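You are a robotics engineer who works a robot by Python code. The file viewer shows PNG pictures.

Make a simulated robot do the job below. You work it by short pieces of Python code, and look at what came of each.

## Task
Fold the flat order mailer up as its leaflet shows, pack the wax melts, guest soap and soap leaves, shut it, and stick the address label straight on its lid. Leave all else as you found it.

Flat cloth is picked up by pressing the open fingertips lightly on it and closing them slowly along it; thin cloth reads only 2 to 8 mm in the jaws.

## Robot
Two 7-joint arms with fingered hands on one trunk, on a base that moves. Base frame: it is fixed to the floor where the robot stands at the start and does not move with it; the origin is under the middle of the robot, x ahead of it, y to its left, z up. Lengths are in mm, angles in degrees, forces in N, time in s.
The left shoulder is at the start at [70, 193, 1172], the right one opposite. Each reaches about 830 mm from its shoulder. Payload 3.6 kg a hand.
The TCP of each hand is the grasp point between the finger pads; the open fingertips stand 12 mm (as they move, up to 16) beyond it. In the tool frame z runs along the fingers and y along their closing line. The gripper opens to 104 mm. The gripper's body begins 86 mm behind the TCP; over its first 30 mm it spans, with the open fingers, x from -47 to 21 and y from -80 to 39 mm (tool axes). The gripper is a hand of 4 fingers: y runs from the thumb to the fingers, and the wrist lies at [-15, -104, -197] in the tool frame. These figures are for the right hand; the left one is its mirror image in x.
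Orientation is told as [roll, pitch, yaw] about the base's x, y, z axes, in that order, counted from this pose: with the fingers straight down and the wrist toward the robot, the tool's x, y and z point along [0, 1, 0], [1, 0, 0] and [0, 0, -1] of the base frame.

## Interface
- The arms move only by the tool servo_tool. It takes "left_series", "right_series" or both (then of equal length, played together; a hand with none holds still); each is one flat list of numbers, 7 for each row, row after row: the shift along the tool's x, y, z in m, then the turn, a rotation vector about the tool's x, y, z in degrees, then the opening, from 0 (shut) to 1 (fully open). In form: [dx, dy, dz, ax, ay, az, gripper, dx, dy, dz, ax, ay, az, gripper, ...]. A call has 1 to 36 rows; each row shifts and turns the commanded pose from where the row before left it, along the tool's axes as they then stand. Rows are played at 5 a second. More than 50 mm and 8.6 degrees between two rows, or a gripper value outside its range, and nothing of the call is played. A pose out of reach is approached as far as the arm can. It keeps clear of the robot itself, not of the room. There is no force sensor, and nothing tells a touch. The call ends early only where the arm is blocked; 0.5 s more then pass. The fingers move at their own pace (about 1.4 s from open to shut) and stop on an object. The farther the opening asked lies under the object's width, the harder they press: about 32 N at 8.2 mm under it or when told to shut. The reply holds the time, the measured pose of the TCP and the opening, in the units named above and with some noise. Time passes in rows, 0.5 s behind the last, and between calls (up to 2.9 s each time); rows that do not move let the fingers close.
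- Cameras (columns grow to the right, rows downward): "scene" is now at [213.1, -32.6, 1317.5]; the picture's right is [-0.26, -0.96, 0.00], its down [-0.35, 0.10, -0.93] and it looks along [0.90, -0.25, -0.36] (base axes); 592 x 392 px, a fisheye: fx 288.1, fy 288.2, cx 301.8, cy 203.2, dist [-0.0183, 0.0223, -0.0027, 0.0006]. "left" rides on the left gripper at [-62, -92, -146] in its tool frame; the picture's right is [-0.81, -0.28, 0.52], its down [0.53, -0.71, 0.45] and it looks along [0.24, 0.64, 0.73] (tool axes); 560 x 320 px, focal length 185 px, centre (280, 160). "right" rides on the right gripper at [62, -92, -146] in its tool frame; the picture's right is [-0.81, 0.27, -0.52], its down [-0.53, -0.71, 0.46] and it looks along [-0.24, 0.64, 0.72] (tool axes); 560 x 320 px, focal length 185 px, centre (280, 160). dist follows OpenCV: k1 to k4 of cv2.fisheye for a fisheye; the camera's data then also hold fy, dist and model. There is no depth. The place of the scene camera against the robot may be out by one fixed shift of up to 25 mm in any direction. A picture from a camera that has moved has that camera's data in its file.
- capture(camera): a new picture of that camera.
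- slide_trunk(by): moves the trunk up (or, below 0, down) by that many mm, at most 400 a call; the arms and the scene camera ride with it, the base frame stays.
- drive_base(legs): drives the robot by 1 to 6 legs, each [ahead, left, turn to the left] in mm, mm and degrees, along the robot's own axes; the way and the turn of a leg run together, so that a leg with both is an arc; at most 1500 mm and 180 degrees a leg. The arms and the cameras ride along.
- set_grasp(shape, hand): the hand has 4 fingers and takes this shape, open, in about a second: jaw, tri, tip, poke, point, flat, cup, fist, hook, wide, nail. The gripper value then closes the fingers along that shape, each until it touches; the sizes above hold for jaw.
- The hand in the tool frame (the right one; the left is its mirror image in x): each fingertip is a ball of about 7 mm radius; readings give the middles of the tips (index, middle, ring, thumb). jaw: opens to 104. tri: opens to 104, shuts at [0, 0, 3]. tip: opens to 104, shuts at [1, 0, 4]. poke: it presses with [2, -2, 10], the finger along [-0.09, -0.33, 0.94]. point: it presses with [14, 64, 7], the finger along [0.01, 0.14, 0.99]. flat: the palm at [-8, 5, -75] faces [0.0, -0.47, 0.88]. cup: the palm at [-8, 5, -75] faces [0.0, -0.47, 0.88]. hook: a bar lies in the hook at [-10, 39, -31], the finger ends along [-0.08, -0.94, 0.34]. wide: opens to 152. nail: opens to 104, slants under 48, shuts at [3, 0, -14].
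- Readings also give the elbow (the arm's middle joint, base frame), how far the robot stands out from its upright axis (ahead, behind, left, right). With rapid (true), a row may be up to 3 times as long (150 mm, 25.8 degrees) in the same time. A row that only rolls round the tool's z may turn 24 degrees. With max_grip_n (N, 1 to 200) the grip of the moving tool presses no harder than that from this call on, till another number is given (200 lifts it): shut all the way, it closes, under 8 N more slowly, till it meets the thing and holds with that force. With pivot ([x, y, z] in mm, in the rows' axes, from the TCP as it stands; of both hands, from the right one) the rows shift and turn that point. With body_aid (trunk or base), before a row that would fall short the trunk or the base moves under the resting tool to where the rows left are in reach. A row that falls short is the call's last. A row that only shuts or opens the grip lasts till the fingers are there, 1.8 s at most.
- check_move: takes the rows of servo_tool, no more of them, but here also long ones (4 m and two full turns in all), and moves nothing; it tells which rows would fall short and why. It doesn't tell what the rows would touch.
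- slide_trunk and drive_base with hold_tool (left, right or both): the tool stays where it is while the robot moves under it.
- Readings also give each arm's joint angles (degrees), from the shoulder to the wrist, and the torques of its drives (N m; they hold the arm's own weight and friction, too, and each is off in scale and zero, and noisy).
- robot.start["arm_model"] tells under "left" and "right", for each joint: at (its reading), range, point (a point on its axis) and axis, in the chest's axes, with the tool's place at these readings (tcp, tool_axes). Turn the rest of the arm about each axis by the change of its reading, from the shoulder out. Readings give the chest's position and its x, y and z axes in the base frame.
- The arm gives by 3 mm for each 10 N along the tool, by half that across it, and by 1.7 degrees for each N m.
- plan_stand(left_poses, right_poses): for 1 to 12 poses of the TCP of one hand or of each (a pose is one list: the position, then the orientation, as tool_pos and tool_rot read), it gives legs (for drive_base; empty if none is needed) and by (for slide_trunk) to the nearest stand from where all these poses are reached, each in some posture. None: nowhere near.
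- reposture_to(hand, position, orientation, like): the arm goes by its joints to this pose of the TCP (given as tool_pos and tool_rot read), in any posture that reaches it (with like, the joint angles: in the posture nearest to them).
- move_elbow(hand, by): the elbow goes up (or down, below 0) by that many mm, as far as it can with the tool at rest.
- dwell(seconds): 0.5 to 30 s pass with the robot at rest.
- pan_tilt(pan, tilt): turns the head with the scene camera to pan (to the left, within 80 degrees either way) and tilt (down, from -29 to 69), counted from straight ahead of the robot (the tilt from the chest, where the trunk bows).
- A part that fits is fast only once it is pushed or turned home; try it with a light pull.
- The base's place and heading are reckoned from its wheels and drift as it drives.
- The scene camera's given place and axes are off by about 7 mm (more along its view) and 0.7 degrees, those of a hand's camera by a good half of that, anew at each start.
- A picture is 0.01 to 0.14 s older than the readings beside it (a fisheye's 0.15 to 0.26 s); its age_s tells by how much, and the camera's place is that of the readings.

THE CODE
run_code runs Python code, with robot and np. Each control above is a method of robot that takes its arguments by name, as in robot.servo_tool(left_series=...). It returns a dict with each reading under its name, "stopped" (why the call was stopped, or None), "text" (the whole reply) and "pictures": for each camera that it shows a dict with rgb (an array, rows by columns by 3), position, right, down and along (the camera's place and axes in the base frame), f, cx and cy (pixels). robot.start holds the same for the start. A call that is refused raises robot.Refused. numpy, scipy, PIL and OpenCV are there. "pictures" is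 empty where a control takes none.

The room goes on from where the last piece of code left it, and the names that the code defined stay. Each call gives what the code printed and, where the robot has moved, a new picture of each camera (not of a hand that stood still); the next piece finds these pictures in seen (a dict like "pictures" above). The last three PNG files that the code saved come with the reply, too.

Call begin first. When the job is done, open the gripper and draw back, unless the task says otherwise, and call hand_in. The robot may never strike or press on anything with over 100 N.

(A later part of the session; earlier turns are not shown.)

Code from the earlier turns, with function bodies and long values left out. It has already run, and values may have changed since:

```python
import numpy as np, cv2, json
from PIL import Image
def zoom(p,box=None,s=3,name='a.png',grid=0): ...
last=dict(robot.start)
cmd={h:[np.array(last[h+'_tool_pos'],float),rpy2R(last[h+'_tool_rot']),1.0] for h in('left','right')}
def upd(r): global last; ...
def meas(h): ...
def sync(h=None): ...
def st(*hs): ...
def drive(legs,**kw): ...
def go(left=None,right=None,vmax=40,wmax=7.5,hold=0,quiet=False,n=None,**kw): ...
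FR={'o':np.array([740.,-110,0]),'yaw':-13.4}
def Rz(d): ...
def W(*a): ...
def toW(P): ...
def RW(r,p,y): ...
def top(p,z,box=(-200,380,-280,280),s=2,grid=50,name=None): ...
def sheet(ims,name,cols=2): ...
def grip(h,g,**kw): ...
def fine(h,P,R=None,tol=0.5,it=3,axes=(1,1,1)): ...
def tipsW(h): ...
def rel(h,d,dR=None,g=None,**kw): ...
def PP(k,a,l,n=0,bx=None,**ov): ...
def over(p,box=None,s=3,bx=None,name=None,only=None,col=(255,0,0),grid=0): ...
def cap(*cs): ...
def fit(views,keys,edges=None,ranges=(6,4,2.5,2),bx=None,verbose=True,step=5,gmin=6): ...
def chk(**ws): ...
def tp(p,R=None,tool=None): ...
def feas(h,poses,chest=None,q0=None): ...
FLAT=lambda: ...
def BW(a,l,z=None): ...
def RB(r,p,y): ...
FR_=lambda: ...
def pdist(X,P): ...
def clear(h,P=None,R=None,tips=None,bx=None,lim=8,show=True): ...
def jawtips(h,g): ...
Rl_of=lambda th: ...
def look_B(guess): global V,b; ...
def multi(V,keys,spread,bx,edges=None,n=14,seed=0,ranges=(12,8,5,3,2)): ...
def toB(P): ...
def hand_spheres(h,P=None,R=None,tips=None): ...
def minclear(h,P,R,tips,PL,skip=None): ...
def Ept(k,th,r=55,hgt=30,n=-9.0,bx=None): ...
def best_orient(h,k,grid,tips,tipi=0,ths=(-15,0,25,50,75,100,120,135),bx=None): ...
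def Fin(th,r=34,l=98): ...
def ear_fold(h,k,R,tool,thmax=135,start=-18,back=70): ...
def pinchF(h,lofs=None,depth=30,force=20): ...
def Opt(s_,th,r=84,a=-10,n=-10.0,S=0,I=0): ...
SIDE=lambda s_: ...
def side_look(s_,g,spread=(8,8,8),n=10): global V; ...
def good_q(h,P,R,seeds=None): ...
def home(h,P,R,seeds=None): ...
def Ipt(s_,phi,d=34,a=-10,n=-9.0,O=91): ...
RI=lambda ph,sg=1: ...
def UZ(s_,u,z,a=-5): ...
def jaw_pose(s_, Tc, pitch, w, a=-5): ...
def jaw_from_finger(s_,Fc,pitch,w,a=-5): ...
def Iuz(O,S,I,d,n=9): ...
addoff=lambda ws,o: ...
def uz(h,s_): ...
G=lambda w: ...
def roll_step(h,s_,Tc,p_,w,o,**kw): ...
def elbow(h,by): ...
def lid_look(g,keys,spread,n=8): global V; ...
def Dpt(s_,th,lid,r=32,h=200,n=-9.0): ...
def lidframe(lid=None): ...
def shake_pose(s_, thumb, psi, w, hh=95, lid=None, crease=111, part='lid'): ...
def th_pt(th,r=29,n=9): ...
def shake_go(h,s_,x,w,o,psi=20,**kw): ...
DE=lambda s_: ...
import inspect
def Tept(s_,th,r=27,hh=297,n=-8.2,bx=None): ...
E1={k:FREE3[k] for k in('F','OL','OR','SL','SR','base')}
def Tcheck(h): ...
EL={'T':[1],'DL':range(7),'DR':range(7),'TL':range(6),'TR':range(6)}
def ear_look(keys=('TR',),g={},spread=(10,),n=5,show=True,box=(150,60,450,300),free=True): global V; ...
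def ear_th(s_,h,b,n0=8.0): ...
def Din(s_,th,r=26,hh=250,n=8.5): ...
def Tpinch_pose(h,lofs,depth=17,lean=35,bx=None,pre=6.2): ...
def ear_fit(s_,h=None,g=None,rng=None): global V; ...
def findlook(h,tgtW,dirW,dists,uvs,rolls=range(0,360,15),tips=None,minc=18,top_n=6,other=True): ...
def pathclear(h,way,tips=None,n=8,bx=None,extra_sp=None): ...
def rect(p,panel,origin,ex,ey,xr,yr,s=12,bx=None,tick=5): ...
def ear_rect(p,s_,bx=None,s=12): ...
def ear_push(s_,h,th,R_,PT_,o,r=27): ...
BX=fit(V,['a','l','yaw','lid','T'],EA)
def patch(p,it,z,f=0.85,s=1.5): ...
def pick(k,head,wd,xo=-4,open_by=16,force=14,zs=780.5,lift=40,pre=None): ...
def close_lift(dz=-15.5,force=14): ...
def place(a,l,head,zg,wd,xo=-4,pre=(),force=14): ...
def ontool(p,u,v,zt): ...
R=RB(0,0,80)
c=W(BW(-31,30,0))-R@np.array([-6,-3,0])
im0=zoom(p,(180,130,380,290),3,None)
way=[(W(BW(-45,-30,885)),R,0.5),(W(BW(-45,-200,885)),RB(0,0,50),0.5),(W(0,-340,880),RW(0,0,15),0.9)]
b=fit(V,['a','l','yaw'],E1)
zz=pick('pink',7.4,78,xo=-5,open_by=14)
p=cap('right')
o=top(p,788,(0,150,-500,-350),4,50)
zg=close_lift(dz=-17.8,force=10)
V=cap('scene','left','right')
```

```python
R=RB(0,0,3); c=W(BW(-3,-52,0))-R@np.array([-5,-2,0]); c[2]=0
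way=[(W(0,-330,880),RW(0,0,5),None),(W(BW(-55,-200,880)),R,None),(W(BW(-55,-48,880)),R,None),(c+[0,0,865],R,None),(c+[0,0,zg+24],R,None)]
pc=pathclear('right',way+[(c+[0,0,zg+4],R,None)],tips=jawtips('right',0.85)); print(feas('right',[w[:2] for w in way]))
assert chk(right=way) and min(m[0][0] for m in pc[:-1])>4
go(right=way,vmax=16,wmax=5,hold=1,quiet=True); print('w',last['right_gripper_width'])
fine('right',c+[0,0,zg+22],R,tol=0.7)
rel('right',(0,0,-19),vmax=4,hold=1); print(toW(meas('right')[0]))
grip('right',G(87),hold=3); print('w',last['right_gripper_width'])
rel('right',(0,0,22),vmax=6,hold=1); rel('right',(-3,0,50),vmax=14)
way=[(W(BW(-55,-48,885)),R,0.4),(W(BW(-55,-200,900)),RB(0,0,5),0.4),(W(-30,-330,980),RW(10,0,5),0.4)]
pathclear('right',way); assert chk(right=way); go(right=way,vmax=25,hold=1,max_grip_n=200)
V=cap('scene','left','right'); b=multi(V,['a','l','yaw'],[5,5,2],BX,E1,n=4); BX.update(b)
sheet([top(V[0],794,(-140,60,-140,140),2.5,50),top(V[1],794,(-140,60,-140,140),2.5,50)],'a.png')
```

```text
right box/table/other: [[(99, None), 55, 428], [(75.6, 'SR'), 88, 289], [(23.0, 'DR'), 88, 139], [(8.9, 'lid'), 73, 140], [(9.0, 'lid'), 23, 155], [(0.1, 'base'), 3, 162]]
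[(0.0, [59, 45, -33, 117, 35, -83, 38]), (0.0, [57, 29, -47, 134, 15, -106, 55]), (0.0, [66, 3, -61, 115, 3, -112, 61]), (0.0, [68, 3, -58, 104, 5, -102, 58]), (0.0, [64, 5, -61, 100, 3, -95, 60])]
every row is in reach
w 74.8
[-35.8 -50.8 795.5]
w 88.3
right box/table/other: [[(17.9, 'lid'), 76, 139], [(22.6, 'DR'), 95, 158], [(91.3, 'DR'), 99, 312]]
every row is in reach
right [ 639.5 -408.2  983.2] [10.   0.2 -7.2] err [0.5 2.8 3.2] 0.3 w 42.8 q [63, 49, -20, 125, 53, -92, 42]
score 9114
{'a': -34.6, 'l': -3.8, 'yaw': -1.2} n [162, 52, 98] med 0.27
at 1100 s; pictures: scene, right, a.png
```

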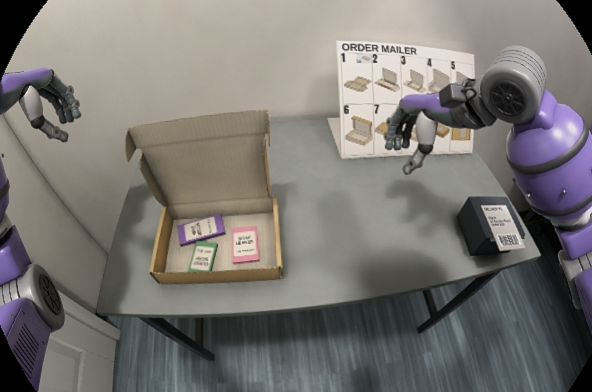

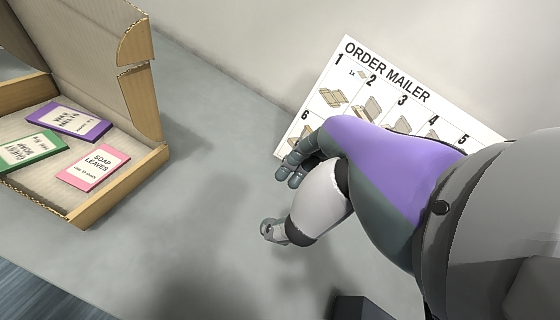

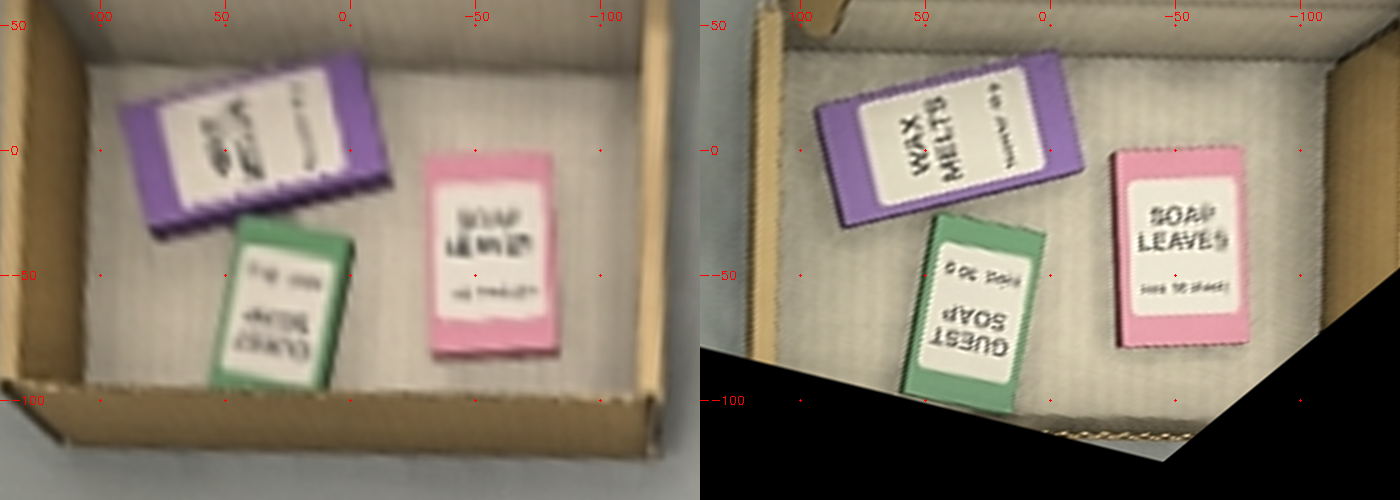

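```python
go(right=(W(-10,-370,1000),RW(10,0,5),0.68),vmax=25,quiet=True); elbow('right',-60)
pb=toW([*last['robot x, y, heading'][:2],0]); print(pb)
drive([[-583-pb[0],-4-pb[1],0]])
upd(robot.pan_tilt(pan=0,tilt=50)); sync()
V=cap('scene','left','right'); b=multi(V,['a','l','yaw'],[5,5,2],BX,E1,n=4); b=multi(V,['lid','T'],[3,5],b,EL,n=4); BX.update(b)
tl=jawtips('left',0.3)
for hd,pt in((-90,-40),(-75,-40),(-60,-40),(-70,-30)):
    R=RB(0,pt,hd); P=W(PP('base',20,120.5,48+7.2))-R@np.array(tl[0])
    print(hd,pt,feas('left',[(P,R)]),np.round(toB(toW(np.array(tl)@R.T+P))).tolist())
    for lid in(30,60,70): clear('left',P,R,tl,dict(BX,lid=lid,B=91),lim=5)
over(V[0],(150,60,450,330),3,name='a.png')
```

```text
right [62, 35, -3, 118, 48, -104, 24]
[-521.6 -130.     0. ]
base [168.5, 19.7, -12.7] [585.0, 260.0, 436.0, 444.0]
score 9633
{'a': -33.4, 'l': -4.0, 'yaw': -1.2} n [123, 70, 158] med 0.44
score 9479
{'lid': 4.5, 'T': -5.9} n [153, 95, 111] med 0.49
-90 -40 [(4.1, [86, 13, 22, 12, 58, -102, -114])] [[20.0, 121.0, 55.0], [37.0, 120.0, 55.0], [53.0, 122.0, 59.0], [26.0, 157.0, 26.0]]
left {'lid': (2, [28, 36, -14]), 'DL': (1, [28, 36, -14]), 'OL': (0, [11, 23, 4]), 'SL': (-1, [11, 23, 4]), 'IL': (0, [11, 23, 4])}
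left {'lid': (1, [11, 30, -6]), 'DL': (1, [-5, 34, -11]), 'OL': (0, [11, 23, 4]), 'SL': (-1, [11, 23, 4]), 'IL': (0, [11, 23, 4])}
left {'lid': (1, [11, 26, -1]), 'DL': (1, [11, 26, -1]), 'OL': (0, [11, 23, 4]), 'SL': (-1, [11, 23, 4]), 'IL': (0, [11, 23, 4])}
-75 -40 [(0.0, [63, 7, 22, 55, 70, -98, -91])] [[20.0, 121.0, 55.0], [37.0, 125.0, 55.0], [51.0, 131.0, 59.0], [16.0, 157.0, 26.0]]
left {'DL': (5, [-5, 34, -11]), 'OL': (-1, [11, 23, 4]), 'SL': (-1, [11, 23, 4]), 'IL': (0, [-6, 23, 4])}
left {'lid': (2, [-5, 34, -11]), 'DL': (1, [-5, 34, -11]), 'OL': (-1, [11, 23, 4]), 'SL': (-1, [11, 23, 4]), 'IL': (0, [-6, 23, 4])}
left {'lid': (2, [-6, 30, -6]), 'DL': (2, [-6, 30, -6]), 'OL': (-1, [11, 23, 4]), 'SL': (-1, [11, 23, 4]), 'IL': (0, [-6, 23, 4])}
-60 -40 [(0.0, [50, 3, 23, 77, 70, -87, -80])] [[20.0, 121.0, 55.0], [35.0, 129.0, 55.0], [48.0, 138.0, 59.0], [7.0, 155.0, 26.0]]
left {'DL': (5, [-5, 34, -11]), 'OL': (0, [-6, 23, 4]), 'SL': (0, [-6, 23, 4]), 'IL': (0, [-6, 23, 4])}
left {'lid': (2, [-5, 34, -11]), 'DL': (1, [-5, 34, -11]), 'OL': (0, [-6, 23, 4]), 'SL': (0, [-6, 23, 4]), 'IL': (0, [-6, 23, 4])}
left {'lid': (2, [-6, 30, -6]), 'DL': (2, [-6, 30, -6]), 'OL': (0, [-6, 23, 4]), 'SL': (0, [-6, 23, 4]), 'IL': (0, [-6, 23, 4])}
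-70 -30 [(0.0, [58, 8, 15, 70, 67, -93, -79])] [[20.0, 121.0, 55.0], [36.0, 126.0, 55.0], [51.0, 133.0, 59.0], [12.0, 161.0, 33.0]]
left {'DL': (2, [-5, 34, -11]), 'OL': (0, [11, 23, 4]), 'SL': (0, [-6, 23, 4]), 'IL': (0, [-6, 23, 4])}
left {'lid': (-1, [-5, 34, -11]), 'DL': (-2, [-5, 34, -11]), 'OL': (0, [11, 23, 4]), 'SL': (0, [-6, 23, 4]), 'IL': (0, [-6, 23, 4])}
left {'lid': (0, [-6, 30, -6]), 'DL': (0, [-6, 30, -6]), 'OL': (0, [11, 23, 4]), 'SL': (0, [-6, 23, 4]), 'IL': (0, [-6, 23, 4])}
at 1106 s; pictures: scene, right, left, a.png
```

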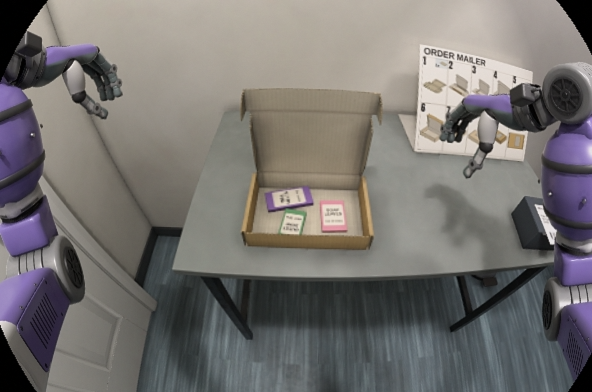

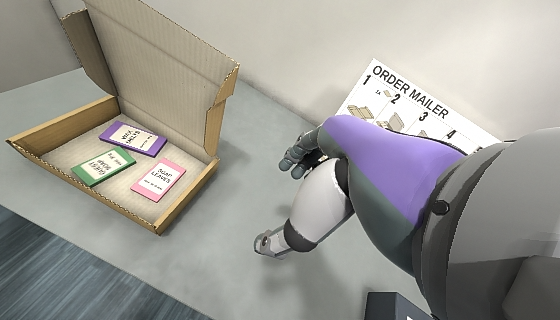

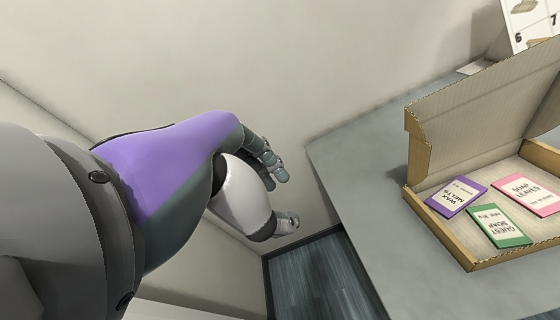

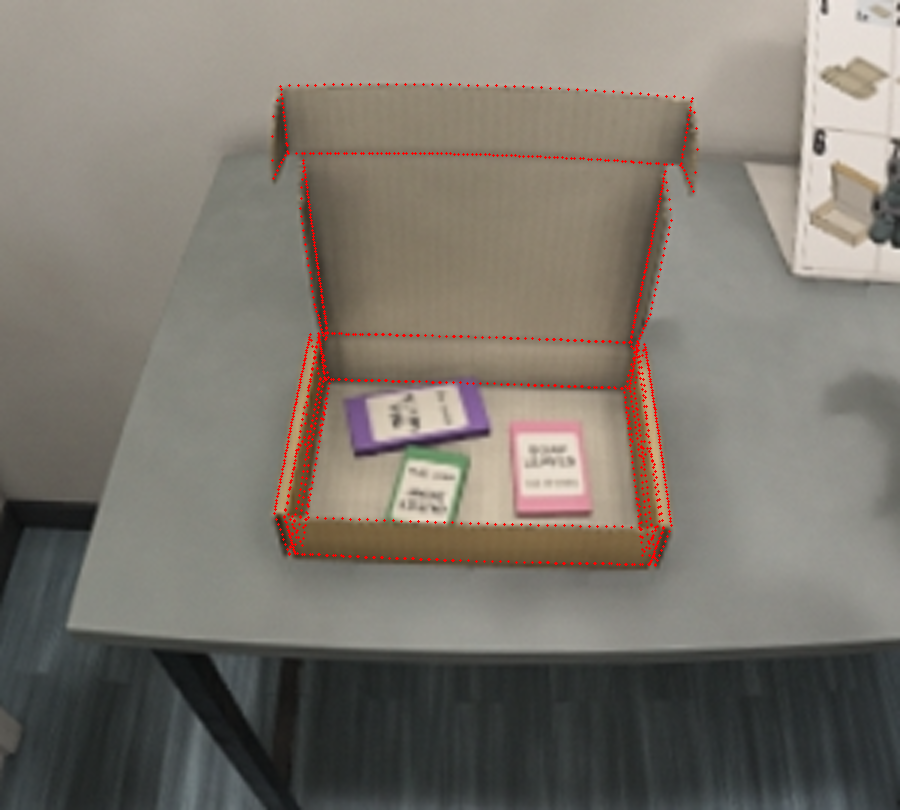

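```python
Rh=RB(0,-42,-80); ti=np.array(last['left_fingertips'][0]); print(ti)
ph=PP('base',16,121.0,48.3+7.2); Ph=W(ph)-Rh@ti
wl=[(W(BW(-10,270,980)),RB(0,-25,-45),0.3),(Ph+Rz(FR['yaw'])@np.array([0,40,45.]),Rh,0.3),(Ph+np.array([0,0,12.]),Rh,0.3)]
pathclear('left',wl); print(feas('left',[w[:2] for w in wl])); assert chk(left=wl)
go(left=wl,vmax=25,hold=2,quiet=True); fine('left',Ph+np.array([0,0,8.]),Rh,tol=0.5); print(toB(tipsW('left')))
rel('left',(0,0,-8),vmax=4,hold=1); print(toB(tipsW('left')))
rel('left',(0,0,-5),vmax=3,hold=2); print(toB(tipsW('left')),last['left_fingertips']); st('left')
V=cap('scene','left','right'); sheet([zoom(V[0],(190,160,290,260),6,None),zoom(V[1],(220,110,400,290),3.4,None)],'a.png')
```

```text
[-5.6 21.9  4.4]
left box/table/other: [[(99, None), 99, 454], [(50.2, 'DL'), 66, 388], [(11.9, 'DL'), 33, 359]]
[(0.0, [56, 20, 24, 101, 65, -98, -43]), (0.0, [69, 14, 21, 50, 75, -106, -90]), (0.0, [67, 10, 19, 49, 74, -101, -94])]
every row is in reach
[[ 14.1 121.   62.5]
 [ 31.  124.6  62.9]
 [ 46.3 129.1  65.1]
 [ 13.3 156.8  32.9]]
[[ 13.4 121.7  55.3]
 [ 30.3 125.4  55.7]
 [ 45.6 129.8  57.9]
 [ 12.6 157.6  25.7]]
[[ 15.7 122.2  52.8]
 [ 32.8 124.8  52.8]
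 [ 48.3 130.5  54.1]
 [ 15.4 158.2  21.8]] [[-6.0, 22.9, 3.5], [11.3, 23.2, 3.9], [27.6, 22.0, 1.1], [0.0, -24.2, 2.6]]
left [756.6  42.2 822.3] [  0.4 -42.3 -93.5] err [2.7 0.7 0.7] 0.3 w 33.0 q [65, 16, 5, 46, 88, -94, -96]
at 1112 s; pictures: scene, left, a.png
```

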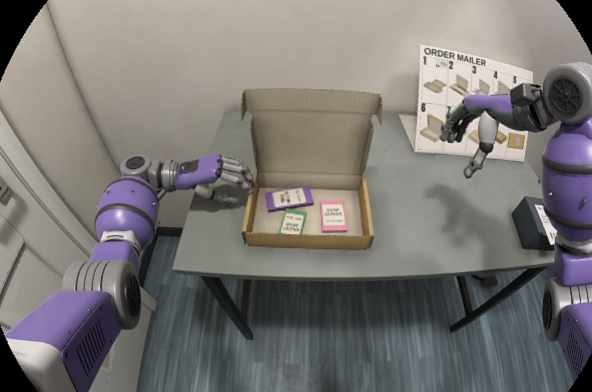

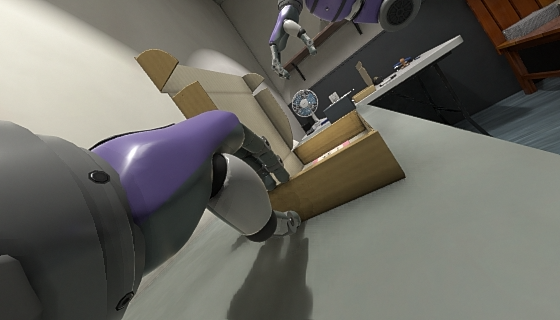

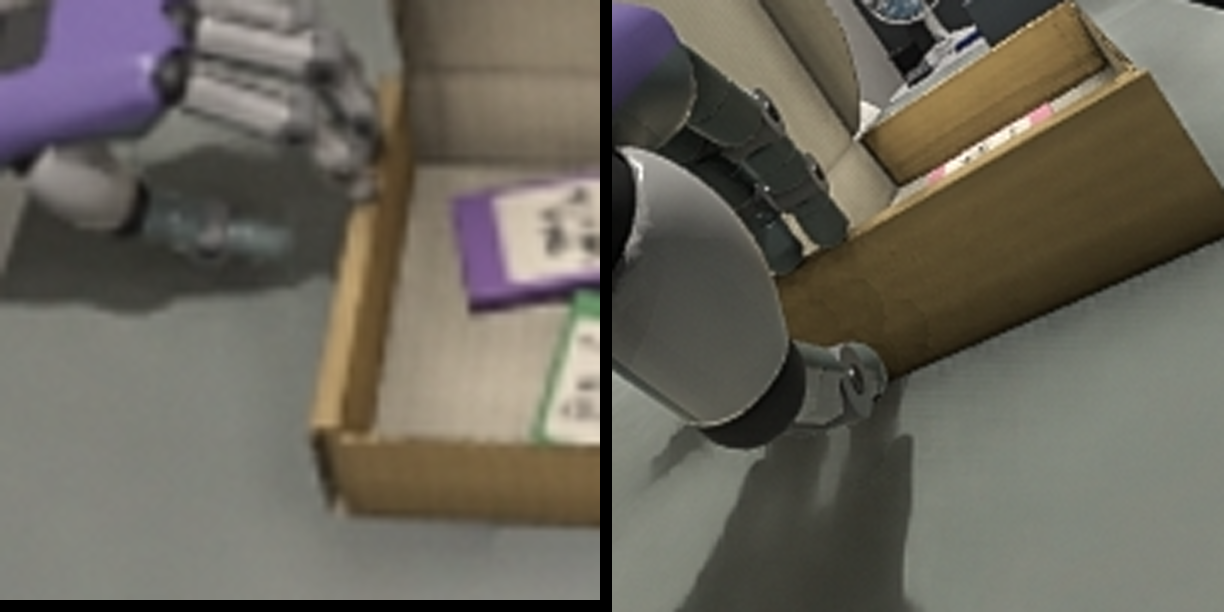

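```python
rel('left',(0,-0.7,-4.5),vmax=3,hold=2); print(toB(tipsW('left')),last['left_fingertips']); st('left')
Rc=RB(0,0,0); tr=np.array(last['right_fingertips']); print(tr); tm=(tr[0]+tr[1])/2
def lidpt(phi,r,l=-12,n=-8.2,Bv=None):
    Bv=87+min(max(phi,0),25)/25*4 if Bv is None else Bv
    return PP('lid',125.5+r,l,n,B=Bv,lid=phi+90-Bv)
p0=lidpt(0,182,n=-20)
wr=[(W(BW(-20,-220,1080)),Rc,None),tp(p0+(0,0,62),Rc,tm),tp(p0,Rc,tm)]
pathclear('right',wr); print(feas('right',[w[:2] for w in wr]))
sched=[(1,182),(6,182),(12,182),(18,181),(24,178),(30,174),(36,168),(42,162),(48,156),(54,151),(60,147),(66,144)]
wc=[tp(lidpt(*s_),Rc,tm) for s_ in sched]
for (phi,r),w in list(zip(sched,wc))[::2]: print(phi,clear('right',w[0],w[1],bx=dict(BX,B=90,lid=phi,T=0),show=False,lim=4))
print(feas('right',[w[:2] for w in wc[::3]]+[tp(lidpt(90,140),Rc,tm)[:2]])); assert chk(right=wr+wc+[tp(lidpt(90,140),Rc,tm)])
go(right=wr[:2],vmax=25,hold=1,quiet=True); go(right=wr[2],vmax=12,hold=1,quiet=True); fine('right',wr[2][0],Rc); oR=cmd['right'][0]-wr[2][0]; st('right')
```

```text
[[ 14.6 123.6  53.2]
 [ 31.6 123.9  54. ]
 [ 47.2 131.8  54.7]
 [ 14.6 159.6  22.2]] [[-6.0, 22.9, 3.5], [10.8, 25.4, 4.9], [27.6, 22.0, 1.1], [0.0, -24.2, 2.6]]
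left [756.   43.8 822.7] [  0.9 -42.4 -94. ] err [2.2 3.  5.6] 0.5 w 32.5 q [66, 16, 5, 44, 88, -94, -97]
[[  5.9  41.4   4. ]
 [-10.7  41.9   4.2]
 [-27.3  42.5   0.2]
 [  0.  -43.2   2.8]]
right box/table/other: [[(99, None), 99, 367], [(32.3, 'T'), 99, 228], [(12.2, 'T'), 99, 181]]
[(0.0, [86, 38, -24, 116, 47, -114, 38]), (0.0, [100, 7, -44, 86, 29, -108, 46]), (0.0, [93, 9, -47, 89, 26, -103, 48])]
1 {'T': (2, [6, 41, 4])}
12 {'T': (1, [6, 41, 4])}
24 {'T': (-1, [6, 41, 4])}
36 {'T': (-1, [6, 41, 4])}
48 {'lid': (0, [6, 41, 4]), 'T': (0, [6, 41, 4])}
60 {'lid': (0, [6, 41, 4])}
[(0.0, [86, 3, -37, 93, 16, -108, 40]), (0.0, [85, 9, -44, 107, 22, -114, 51]), (0.0, [83, 15, -53, 117, 26, -114, 63]), (0.0, [77, 18, -57, 121, 21, -112, 66]), (0.0, [68, 22, -65, 120, 12, -102, 70])]
every row is in reach
right [ 763.  -115.  1015.9] [  0.1   0.  -13.7] err [ 2.5 -1.4  0.7] 0.4 w 68.3 q [103, 16, -62, 89, 40, -96, 59]
at 1121 s; pictures: scene, right
```

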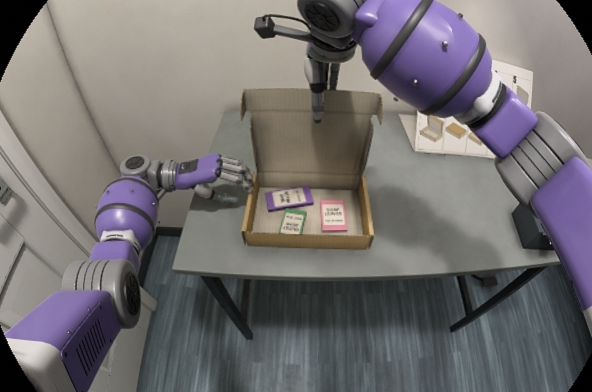

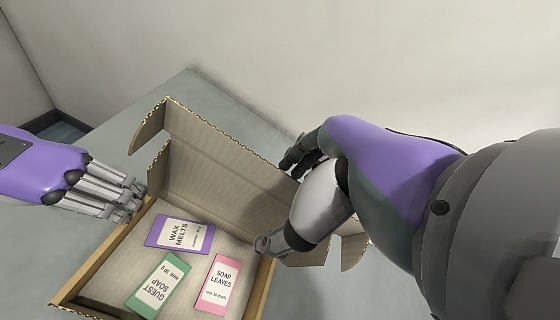

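```python
go(right=addoff(wc[:8],oR),vmax=8,hold=2); print(toB(tipsW('left')))
def shut_look(g,keys=('lid','T'),spread=(4,5),n=4):
    global V
    V=cap('scene','left','right'); b=dict(BX); b.update(g)
    b=fit(V,['a','l','yaw'],E1,bx=b,verbose=False)
    b=multi(V,list(keys),list(spread),b,EL,n=n,ranges=(8,5,3,2)); print('box',[round(b[k],1) for k in('a','l','yaw')]); BX.update(b); return b
b=shut_look(dict(B=91,lid=40,T=0))
sheet([over(V[0],(200,90,420,270),3),over(V[1],(200,0,420,180),3),over(V[2],(40,120,260,300),3)],'a.png',cols=3)
```

```text
right [637.6 -84.2 960.4] [  0.1  -0.1 -13.7] err [-0.8 -0.1  1.2] 0.2 w 69.2 q [96, 24, -70, 119, 38, -106, 80]
[[ 15.3 122.4  54.4]
 [ 31.1 124.9  53.2]
 [ 47.6 130.2  55.8]
 [ 15.  157.8  23. ]]
score 4306
{'lid': 40.8, 'T': -5.0} n [53, 89, 81] med 0.71
box [-34.4, -4.3, -0.9]
at 1127 s; pictures: scene, right, a.png
```

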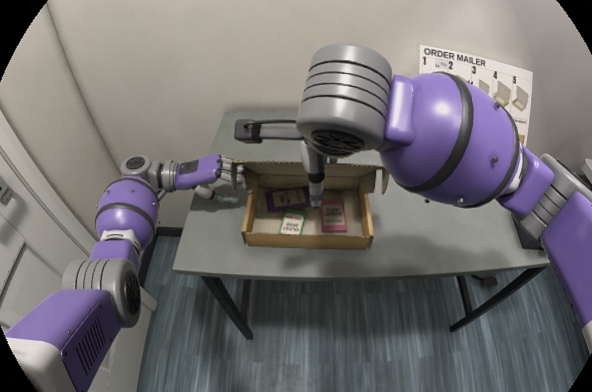

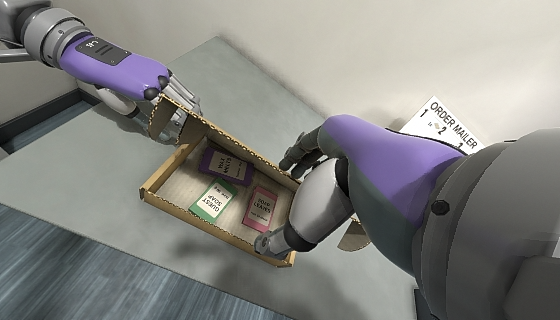

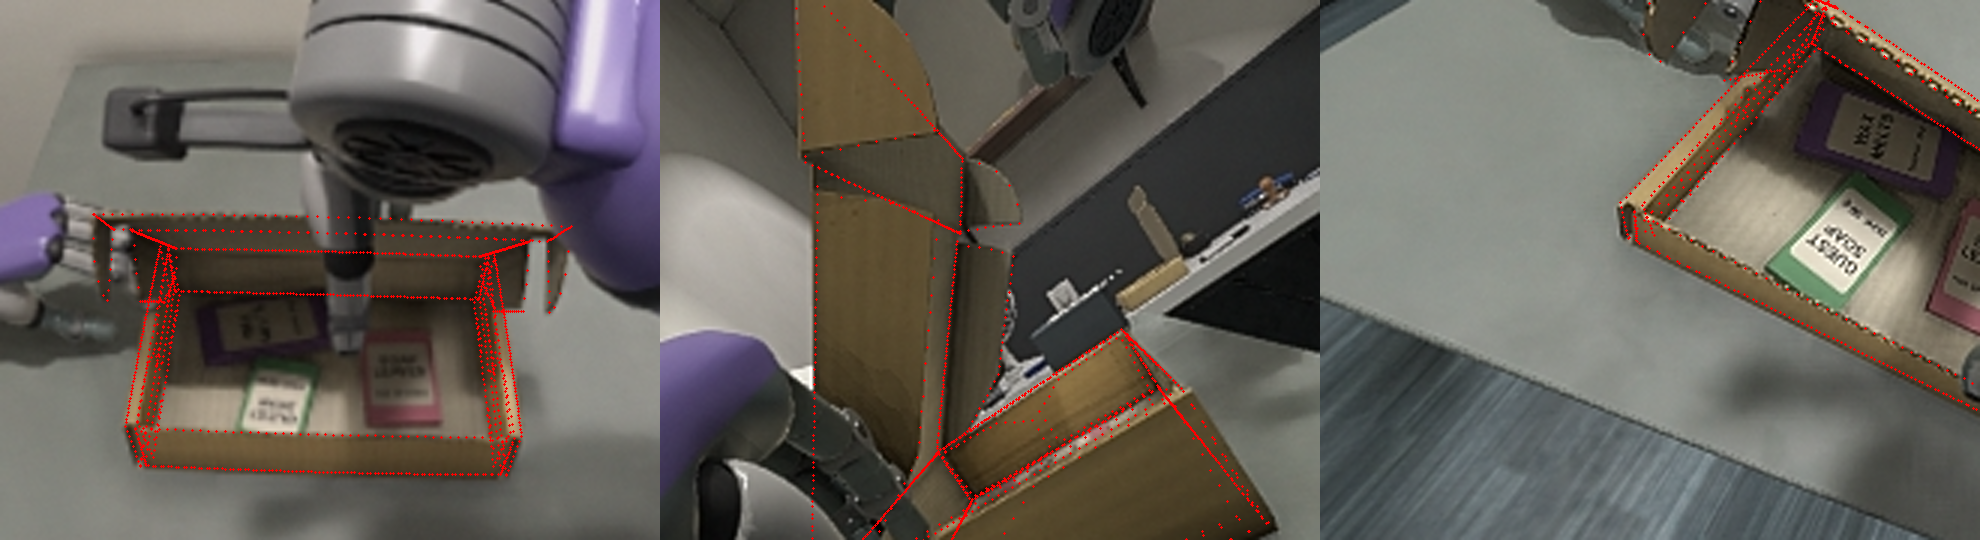

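```python
go(right=addoff(wc[8:],oR),vmax=8,hold=2,quiet=True); print(toB(tipsW('left')))
rel('left',(0,2,9),vmax=5); rel('left',(0,45,25),vmax=12)
b=shut_look(dict(B=91,lid=65,T=-3))
ims=[over(V[0],(200,120,420,300),2.5)]
go(right=addoff([tp(lidpt(*s_),Rc,tm) for s_ in((72,143),(78,142),(84,141))],oR),vmax=7,hold=2)
b=shut_look(dict(B=91,lid=83,T=-3))
sheet(ims+[over(V[0],(200,120,420,300),2.5),over(V[1],(240,60,460,240),2.5),over(V[2],(40,120,260,300),2.5)],'a.png',cols=2)
```

```text
[[ 17.6 122.5  55.1]
 [ 33.2 125.   53.3]
 [ 49.7 130.3  55.9]
 [ 17.1 158.   23.1]]
score 2614
{'lid': 63.9, 'T': -2.4} n [15, 26, 53] med 0.49
box [-35.6, -3.5, -1.5]
right [601.5 -73.  856.8] [  0.    0.  -13.7] err [1.1 1.  0.6] 0.1 w 70.3 q [85, 25, -80, 122, 24, -100, 86]
score 1747
{'lid': 83.6, 'T': -12.3} n [3, 54, 18] med 0.58
box [-41.7, -6.8, -5.2]
at 1134 s; pictures: scene, right, left, a.png
```

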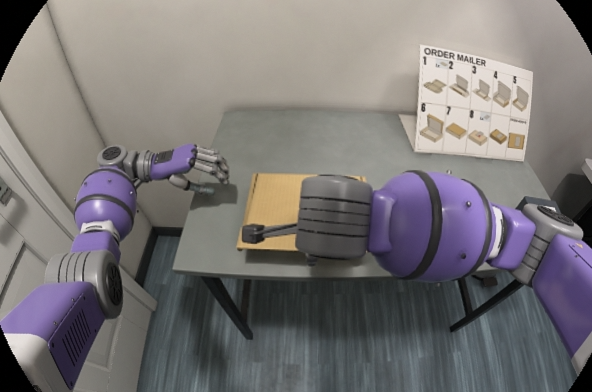

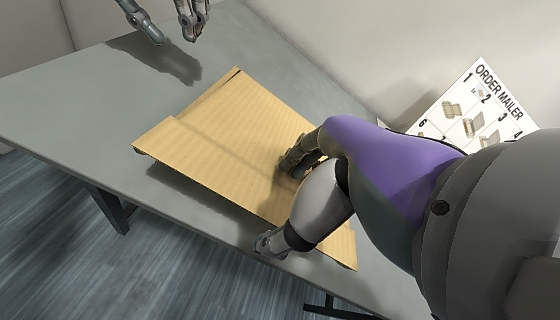

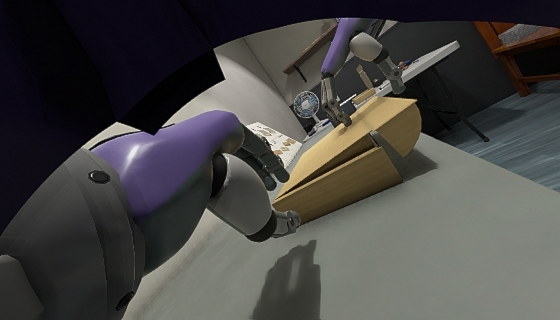

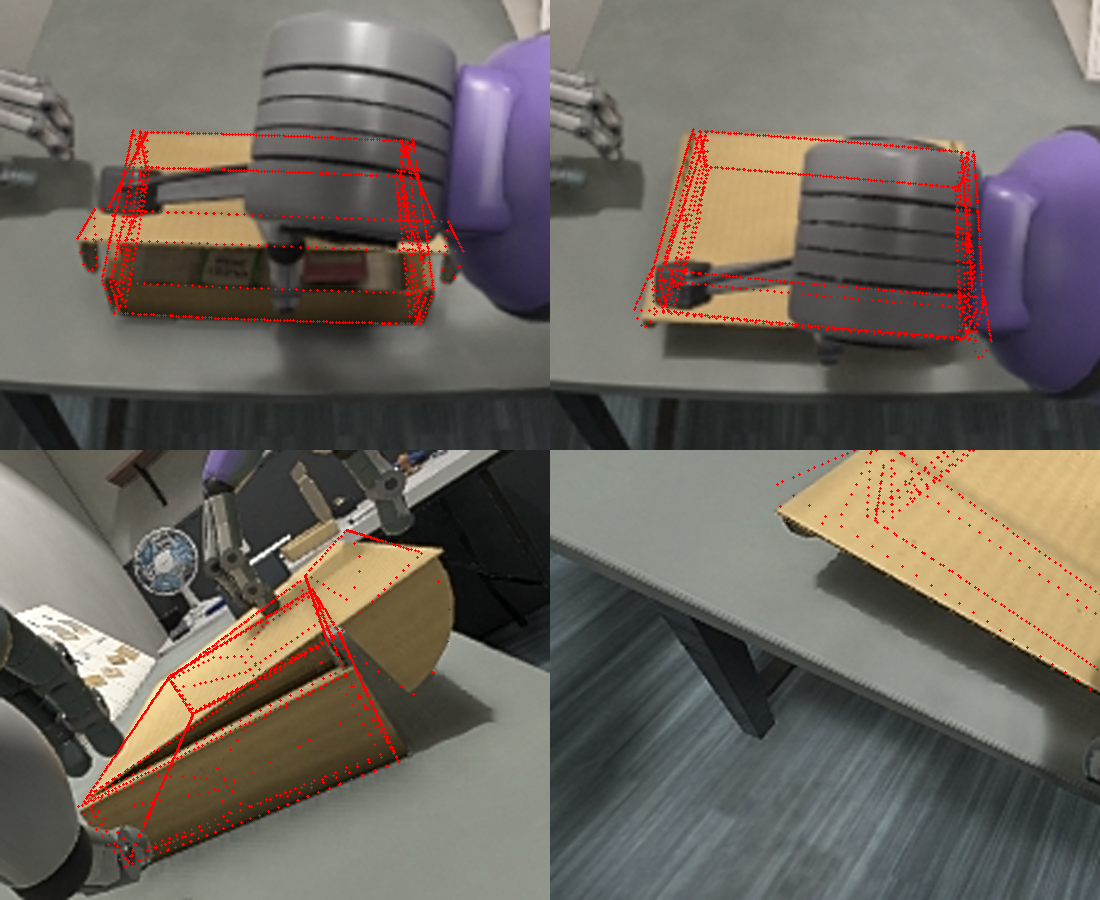

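```python
EC={'lid':[3],'T':[0,1,2],'TL':range(6),'TR':range(6),'OL':[0,1,2,3],'OR':[0,1,2,3],'base':[3]}
st('left'); elbow('left',60)
V=cap('scene','left','right')
b=dict(BX,a=-35.5,l=-3.5,yaw=-1.4,lid=83,T=-4)
b=multi(V,['a','l','yaw','lid','T'],[3,3,1,2,4],b,EC,n=8,ranges=(6,4,2)); BX.update(b)
sheet([over(V[0],(200,120,420,300),2.5),over(V[1],(240,60,460,240),2.5),over(V[2],(100,40,400,300),2)],'a.png',cols=3)
```

```text
left [763.7  87.9 852.4] [  0.4 -41.9 -93.6] err [-0.2  1.2  1.3] 0.3 w 30.8 q [68, 20, 6, 45, 89, -99, -94]
left [78, 40, -56, 45, 147, -78, -105]
score 10831
{'a': -38.0, 'l': -3.2, 'yaw': -1.2, 'lid': 81.9, 'T': -2.4} n [30, 189, 117] med 0.26
at 1136 s; pictures: scene, a.png
```

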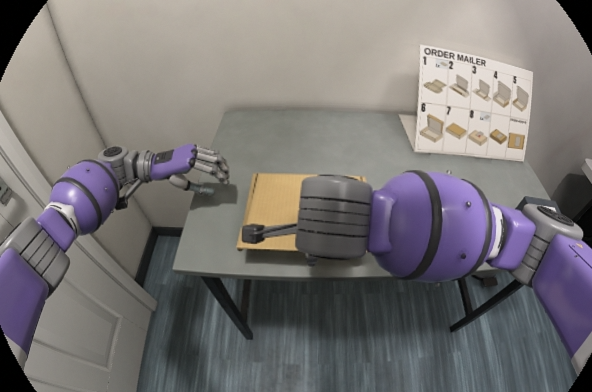

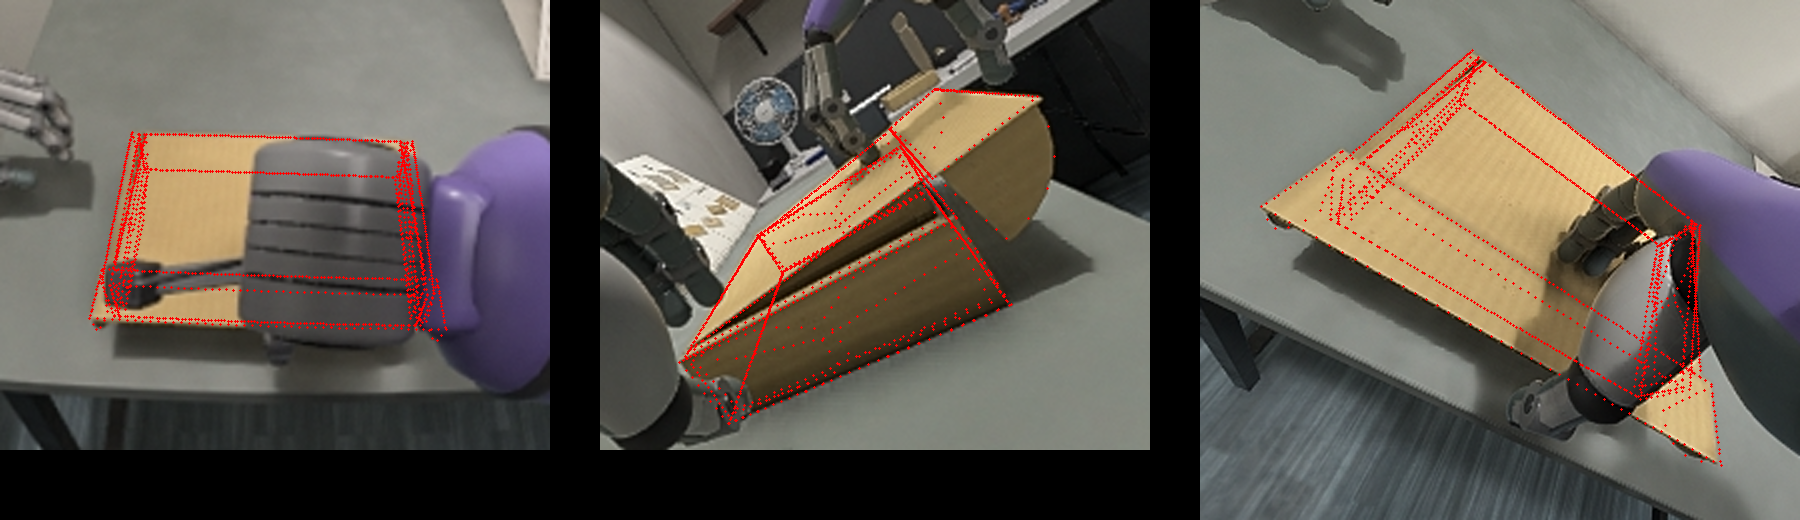

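```python
print(toB(tipsW('right')))
rel('right',(-1,0,-14),vmax=4,hold=2); print(toB(tipsW('right')))
rel('right',(0,0,-4),vmax=2,hold=2); print(toB(tipsW('right'))); st('right')
V=cap('scene','left','right')
b=multi(V,['a','l','yaw','lid','T'],[2,2,1,1,4],dict(BX,lid=88.5),EC,n=5,ranges=(6,4,2)); BX.update(b)
sheet([over(V[1],(330,80,480,200),5),zoom(V[1],(330,80,480,200),5,None)],'a.png')
dW=Rz(BX['yaw'])@np.array([1,0,-0.05]); tg=PP('base',-82,120,22)
res=findlook('left',tg,dW,(100,120),((470,160),(450,230),(420,260),(440,90),(380,250),(420,130),(400,60)),rolls=range(0,360,10),minc=12)
```

```text
[[ -59.4   -0.6   70.5]
 [ -57.8  -17.5   71.1]
 [ -58.6  -34.1   74. ]
 [-144.    -6.9   71. ]]
[[ -59.2   -0.4   57.6]
 [ -58.6  -17.9   57.2]
 [ -58.4  -33.9   61.1]
 [-143.8   -6.7   58.1]]
[[ -59.6   -2.6   54.8]
 [ -59.   -20.1   54.4]
 [ -58.9  -36.1   58.3]
 [-144.2   -8.9   54.7]]
right [600.8 -74.6 840.5] [  0.   -0.4 -13.7] err [ 1.4 -0.8  2.3] 0.4 w 70.2 q [84, 26, -83, 120, 22, -97, 86]
score 12502
{'a': -38.1, 'l': -4.2, 'yaw': -1.2, 'lid': 89.2, 'T': -2.8} n [43, 209, 116] med 0.25
256 (100, (380, 250), 20, 34, 24.3, 27, [35, 40, -47, 110, 83, 26, -110]) [-54.   82.1 885.7] [ 79.2 -32.  -93.6]
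305 (100, (380, 250), 330, 28, 36.3, 109, [17, -7, 9, 98, 145, -35, -154]) [-52.5 159.  881.5] [ 33.8 -77.8 -50.3]
307 (100, (380, 250), 320, 17, 40.2, 108, [17, -9, 11, 95, 151, -37, -152]) [-52.7 172.3 872.9] [-18.4 -79.8   1.7]
313 (120, (380, 250), 330, 40, 38.4, 111, [13, -8, 10, 102, 145, -36, -154]) [-72.5 159.4 882.5] [ 33.8 -77.8 -50.3]
313 (120, (380, 250), 320, 31, 42.6, 115, [14, -10, 12, 99, 151, -37, -151]) [-72.7 172.7 873.9] [-18.4 -79.8   1.7]
316 (100, (380, 250), 340, 33, 32.7, 107, [16, -5, 7, 101, 139, -33, -157]) [-52.5 144.4 887.8] [ 57.9 -70.1 -74. ]
at 1139 s; pictures: scene, right, a.png
```

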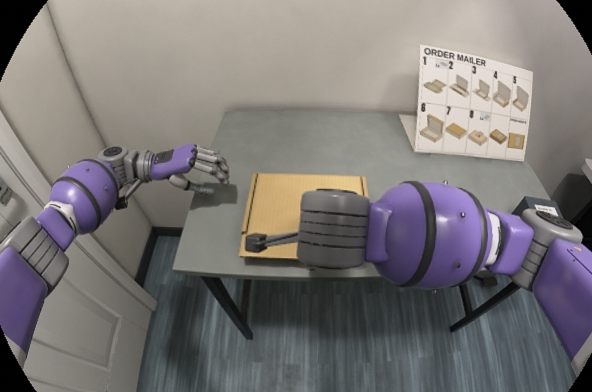

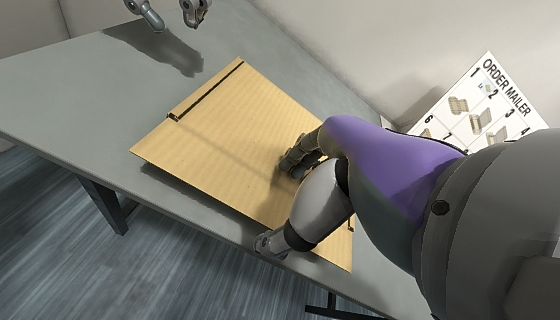

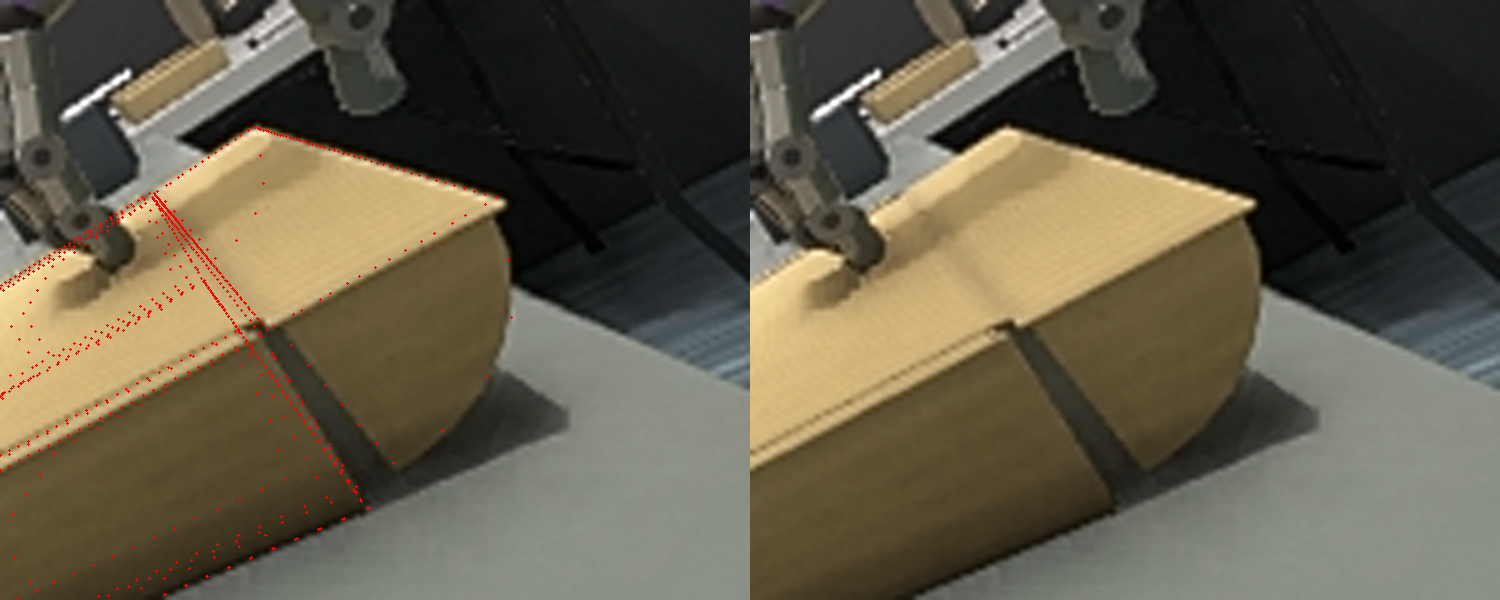

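```python
src=inspect.getsource(findlook).replace("other=True)","other=True,seed=None)").replace("q0=np.array(last[h+'_joint angles'])","q0=np.array(last[h+'_joint angles'] if seed is None else seed,float)")
exec(src)
res=findlook('left',tg,Rz(BX['yaw'])@np.array([1,0,-0.15]),(90,110),((470,160),(450,230),(420,260),(440,90),(380,250),(420,130),(400,60)),rolls=range(0,360,10),minc=14,seed=[48,24,-52,105,-51,-49,20],top_n=10)
```

```text
40 (90, (420, 130), 50, 29, 30.1, 41, [41, 37, -56, 112, -78, -55, 26]) [-50.2 133.4 914.1] [ 93.9 -18.5 -72.5]
42 (90, (400, 60), 70, 28, 29.5, 46, [38, 32, -54, 111, -79, -68, 16]) [-63.1 174.4 919.3] [ 96.7 -17.4 -56.1]
45 (90, (400, 60), 60, 28, 29.5, 50, [36, 32, -50, 111, -77, -69, 24]) [-64.4 194.7 907.5] [ 88.6 -23.8 -51.8]
48 (90, (440, 90), 60, 27, 31.3, 42, [41, 35, -58, 111, -86, -62, 23]) [-63.8 141.1 932.2] [102.2 -17.8 -68.7]
49 (90, (400, 60), 80, 27, 29.6, 45, [40, 31, -57, 109, -82, -66, 9]) [-62.3 152.4 927.5] [104.  -10.5 -59.4]
52 (90, (420, 130), 40, 29, 30.1, 58, [39, 38, -54, 112, -78, -57, 36]) [-50.5 153.8 909.4] [ 88.1 -26.8 -68.7]
52 (110, (420, 130), 50, 46, 46.6, 42, [38, 39, -57, 116, -79, -56, 25]) [-70.  133.9 917.1] [ 93.9 -18.5 -72.5]
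57 (110, (400, 60), 70, 46, 47.0, 43, [36, 33, -54, 114, -81, -69, 15]) [-82.9 174.9 922.3] [ 96.7 -17.4 -56.1]
57 (90, (400, 60), 50, 29, 29.5, 56, [34, 32, -47, 112, -74, -70, 31]) [-66.3 212.6 892.4] [ 79.6 -29.5 -46.2]
57 (110, (400, 60), 60, 46, 47.3, 50, [34, 33, -50, 115, -78, -71, 23]) [-84.2 195.1 910.5] [ 88.6 -23.8 -51.8]
at 1139 s; pictures: none, as the robot has not moved
```

```python
Pk,Rk=res[8][8],res[8][9]
way=[(W(-20,270,930),RW(0,-25,-50),None),(W(-40,290,930),RW(10,-15,-20),None),(Pk+Rz(FR['yaw'])@np.array([0,50,35.]),Rk,None),(Pk+np.array([0,0,20.]),Rk,None),(Pk,Rk,None)]
pc=pathclear('left',way)
go(left=way[0],vmax=20,quiet=True); elbow('left',-80)
if chk(left=way[1:]) and min(m[0][0] for m in pc)>12:
    go(left=way[1:],vmax=22,hold=1); fine('left',Pk,Rk); upd(robot.dwell(seconds=0.5))
    V=cap('scene','left','right'); BX=fit(V,['a','l','yaw','lid','T'],EC,ranges=(4,2))
    print('cam in box',toB(toW(V[1]['position'])))
    sheet([rect(V[1],'base',(-82,0,0),(0,-1,0),(0,0,1),(-135,-100),(-5,58),s=13),zoom(V[1],(330,0,470,140),6,None)],'a.png')
```

```text
left box/table/other: [[(61.3, 'SL'), 56, 176], [(99, None), 99, 160], [(47.8, 'T'), 56, 60], [(28.2, 'T'), 44, 39], [(28.0, 'T'), 29, 41]]
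left [54, 56, -17, 90, 103, -56, -50]
every row is in reach
left [720.8 128.2 892.8] [ 79.5 -29.4 -46. ] err [0.8 1.4 0.4] 0.2 w 30.8 q [33, 31, -45, 112, -74, -68, 31]
{'a': -36.2, 'l': -3.7, 'yaw': -1.1, 'lid': 88.6, 'T': 1.8} n [44, 54, 112] med 0.26
cam in box [-167.6  118.7   37.9]
at 1149 s; pictures: scene, left, a.png
```

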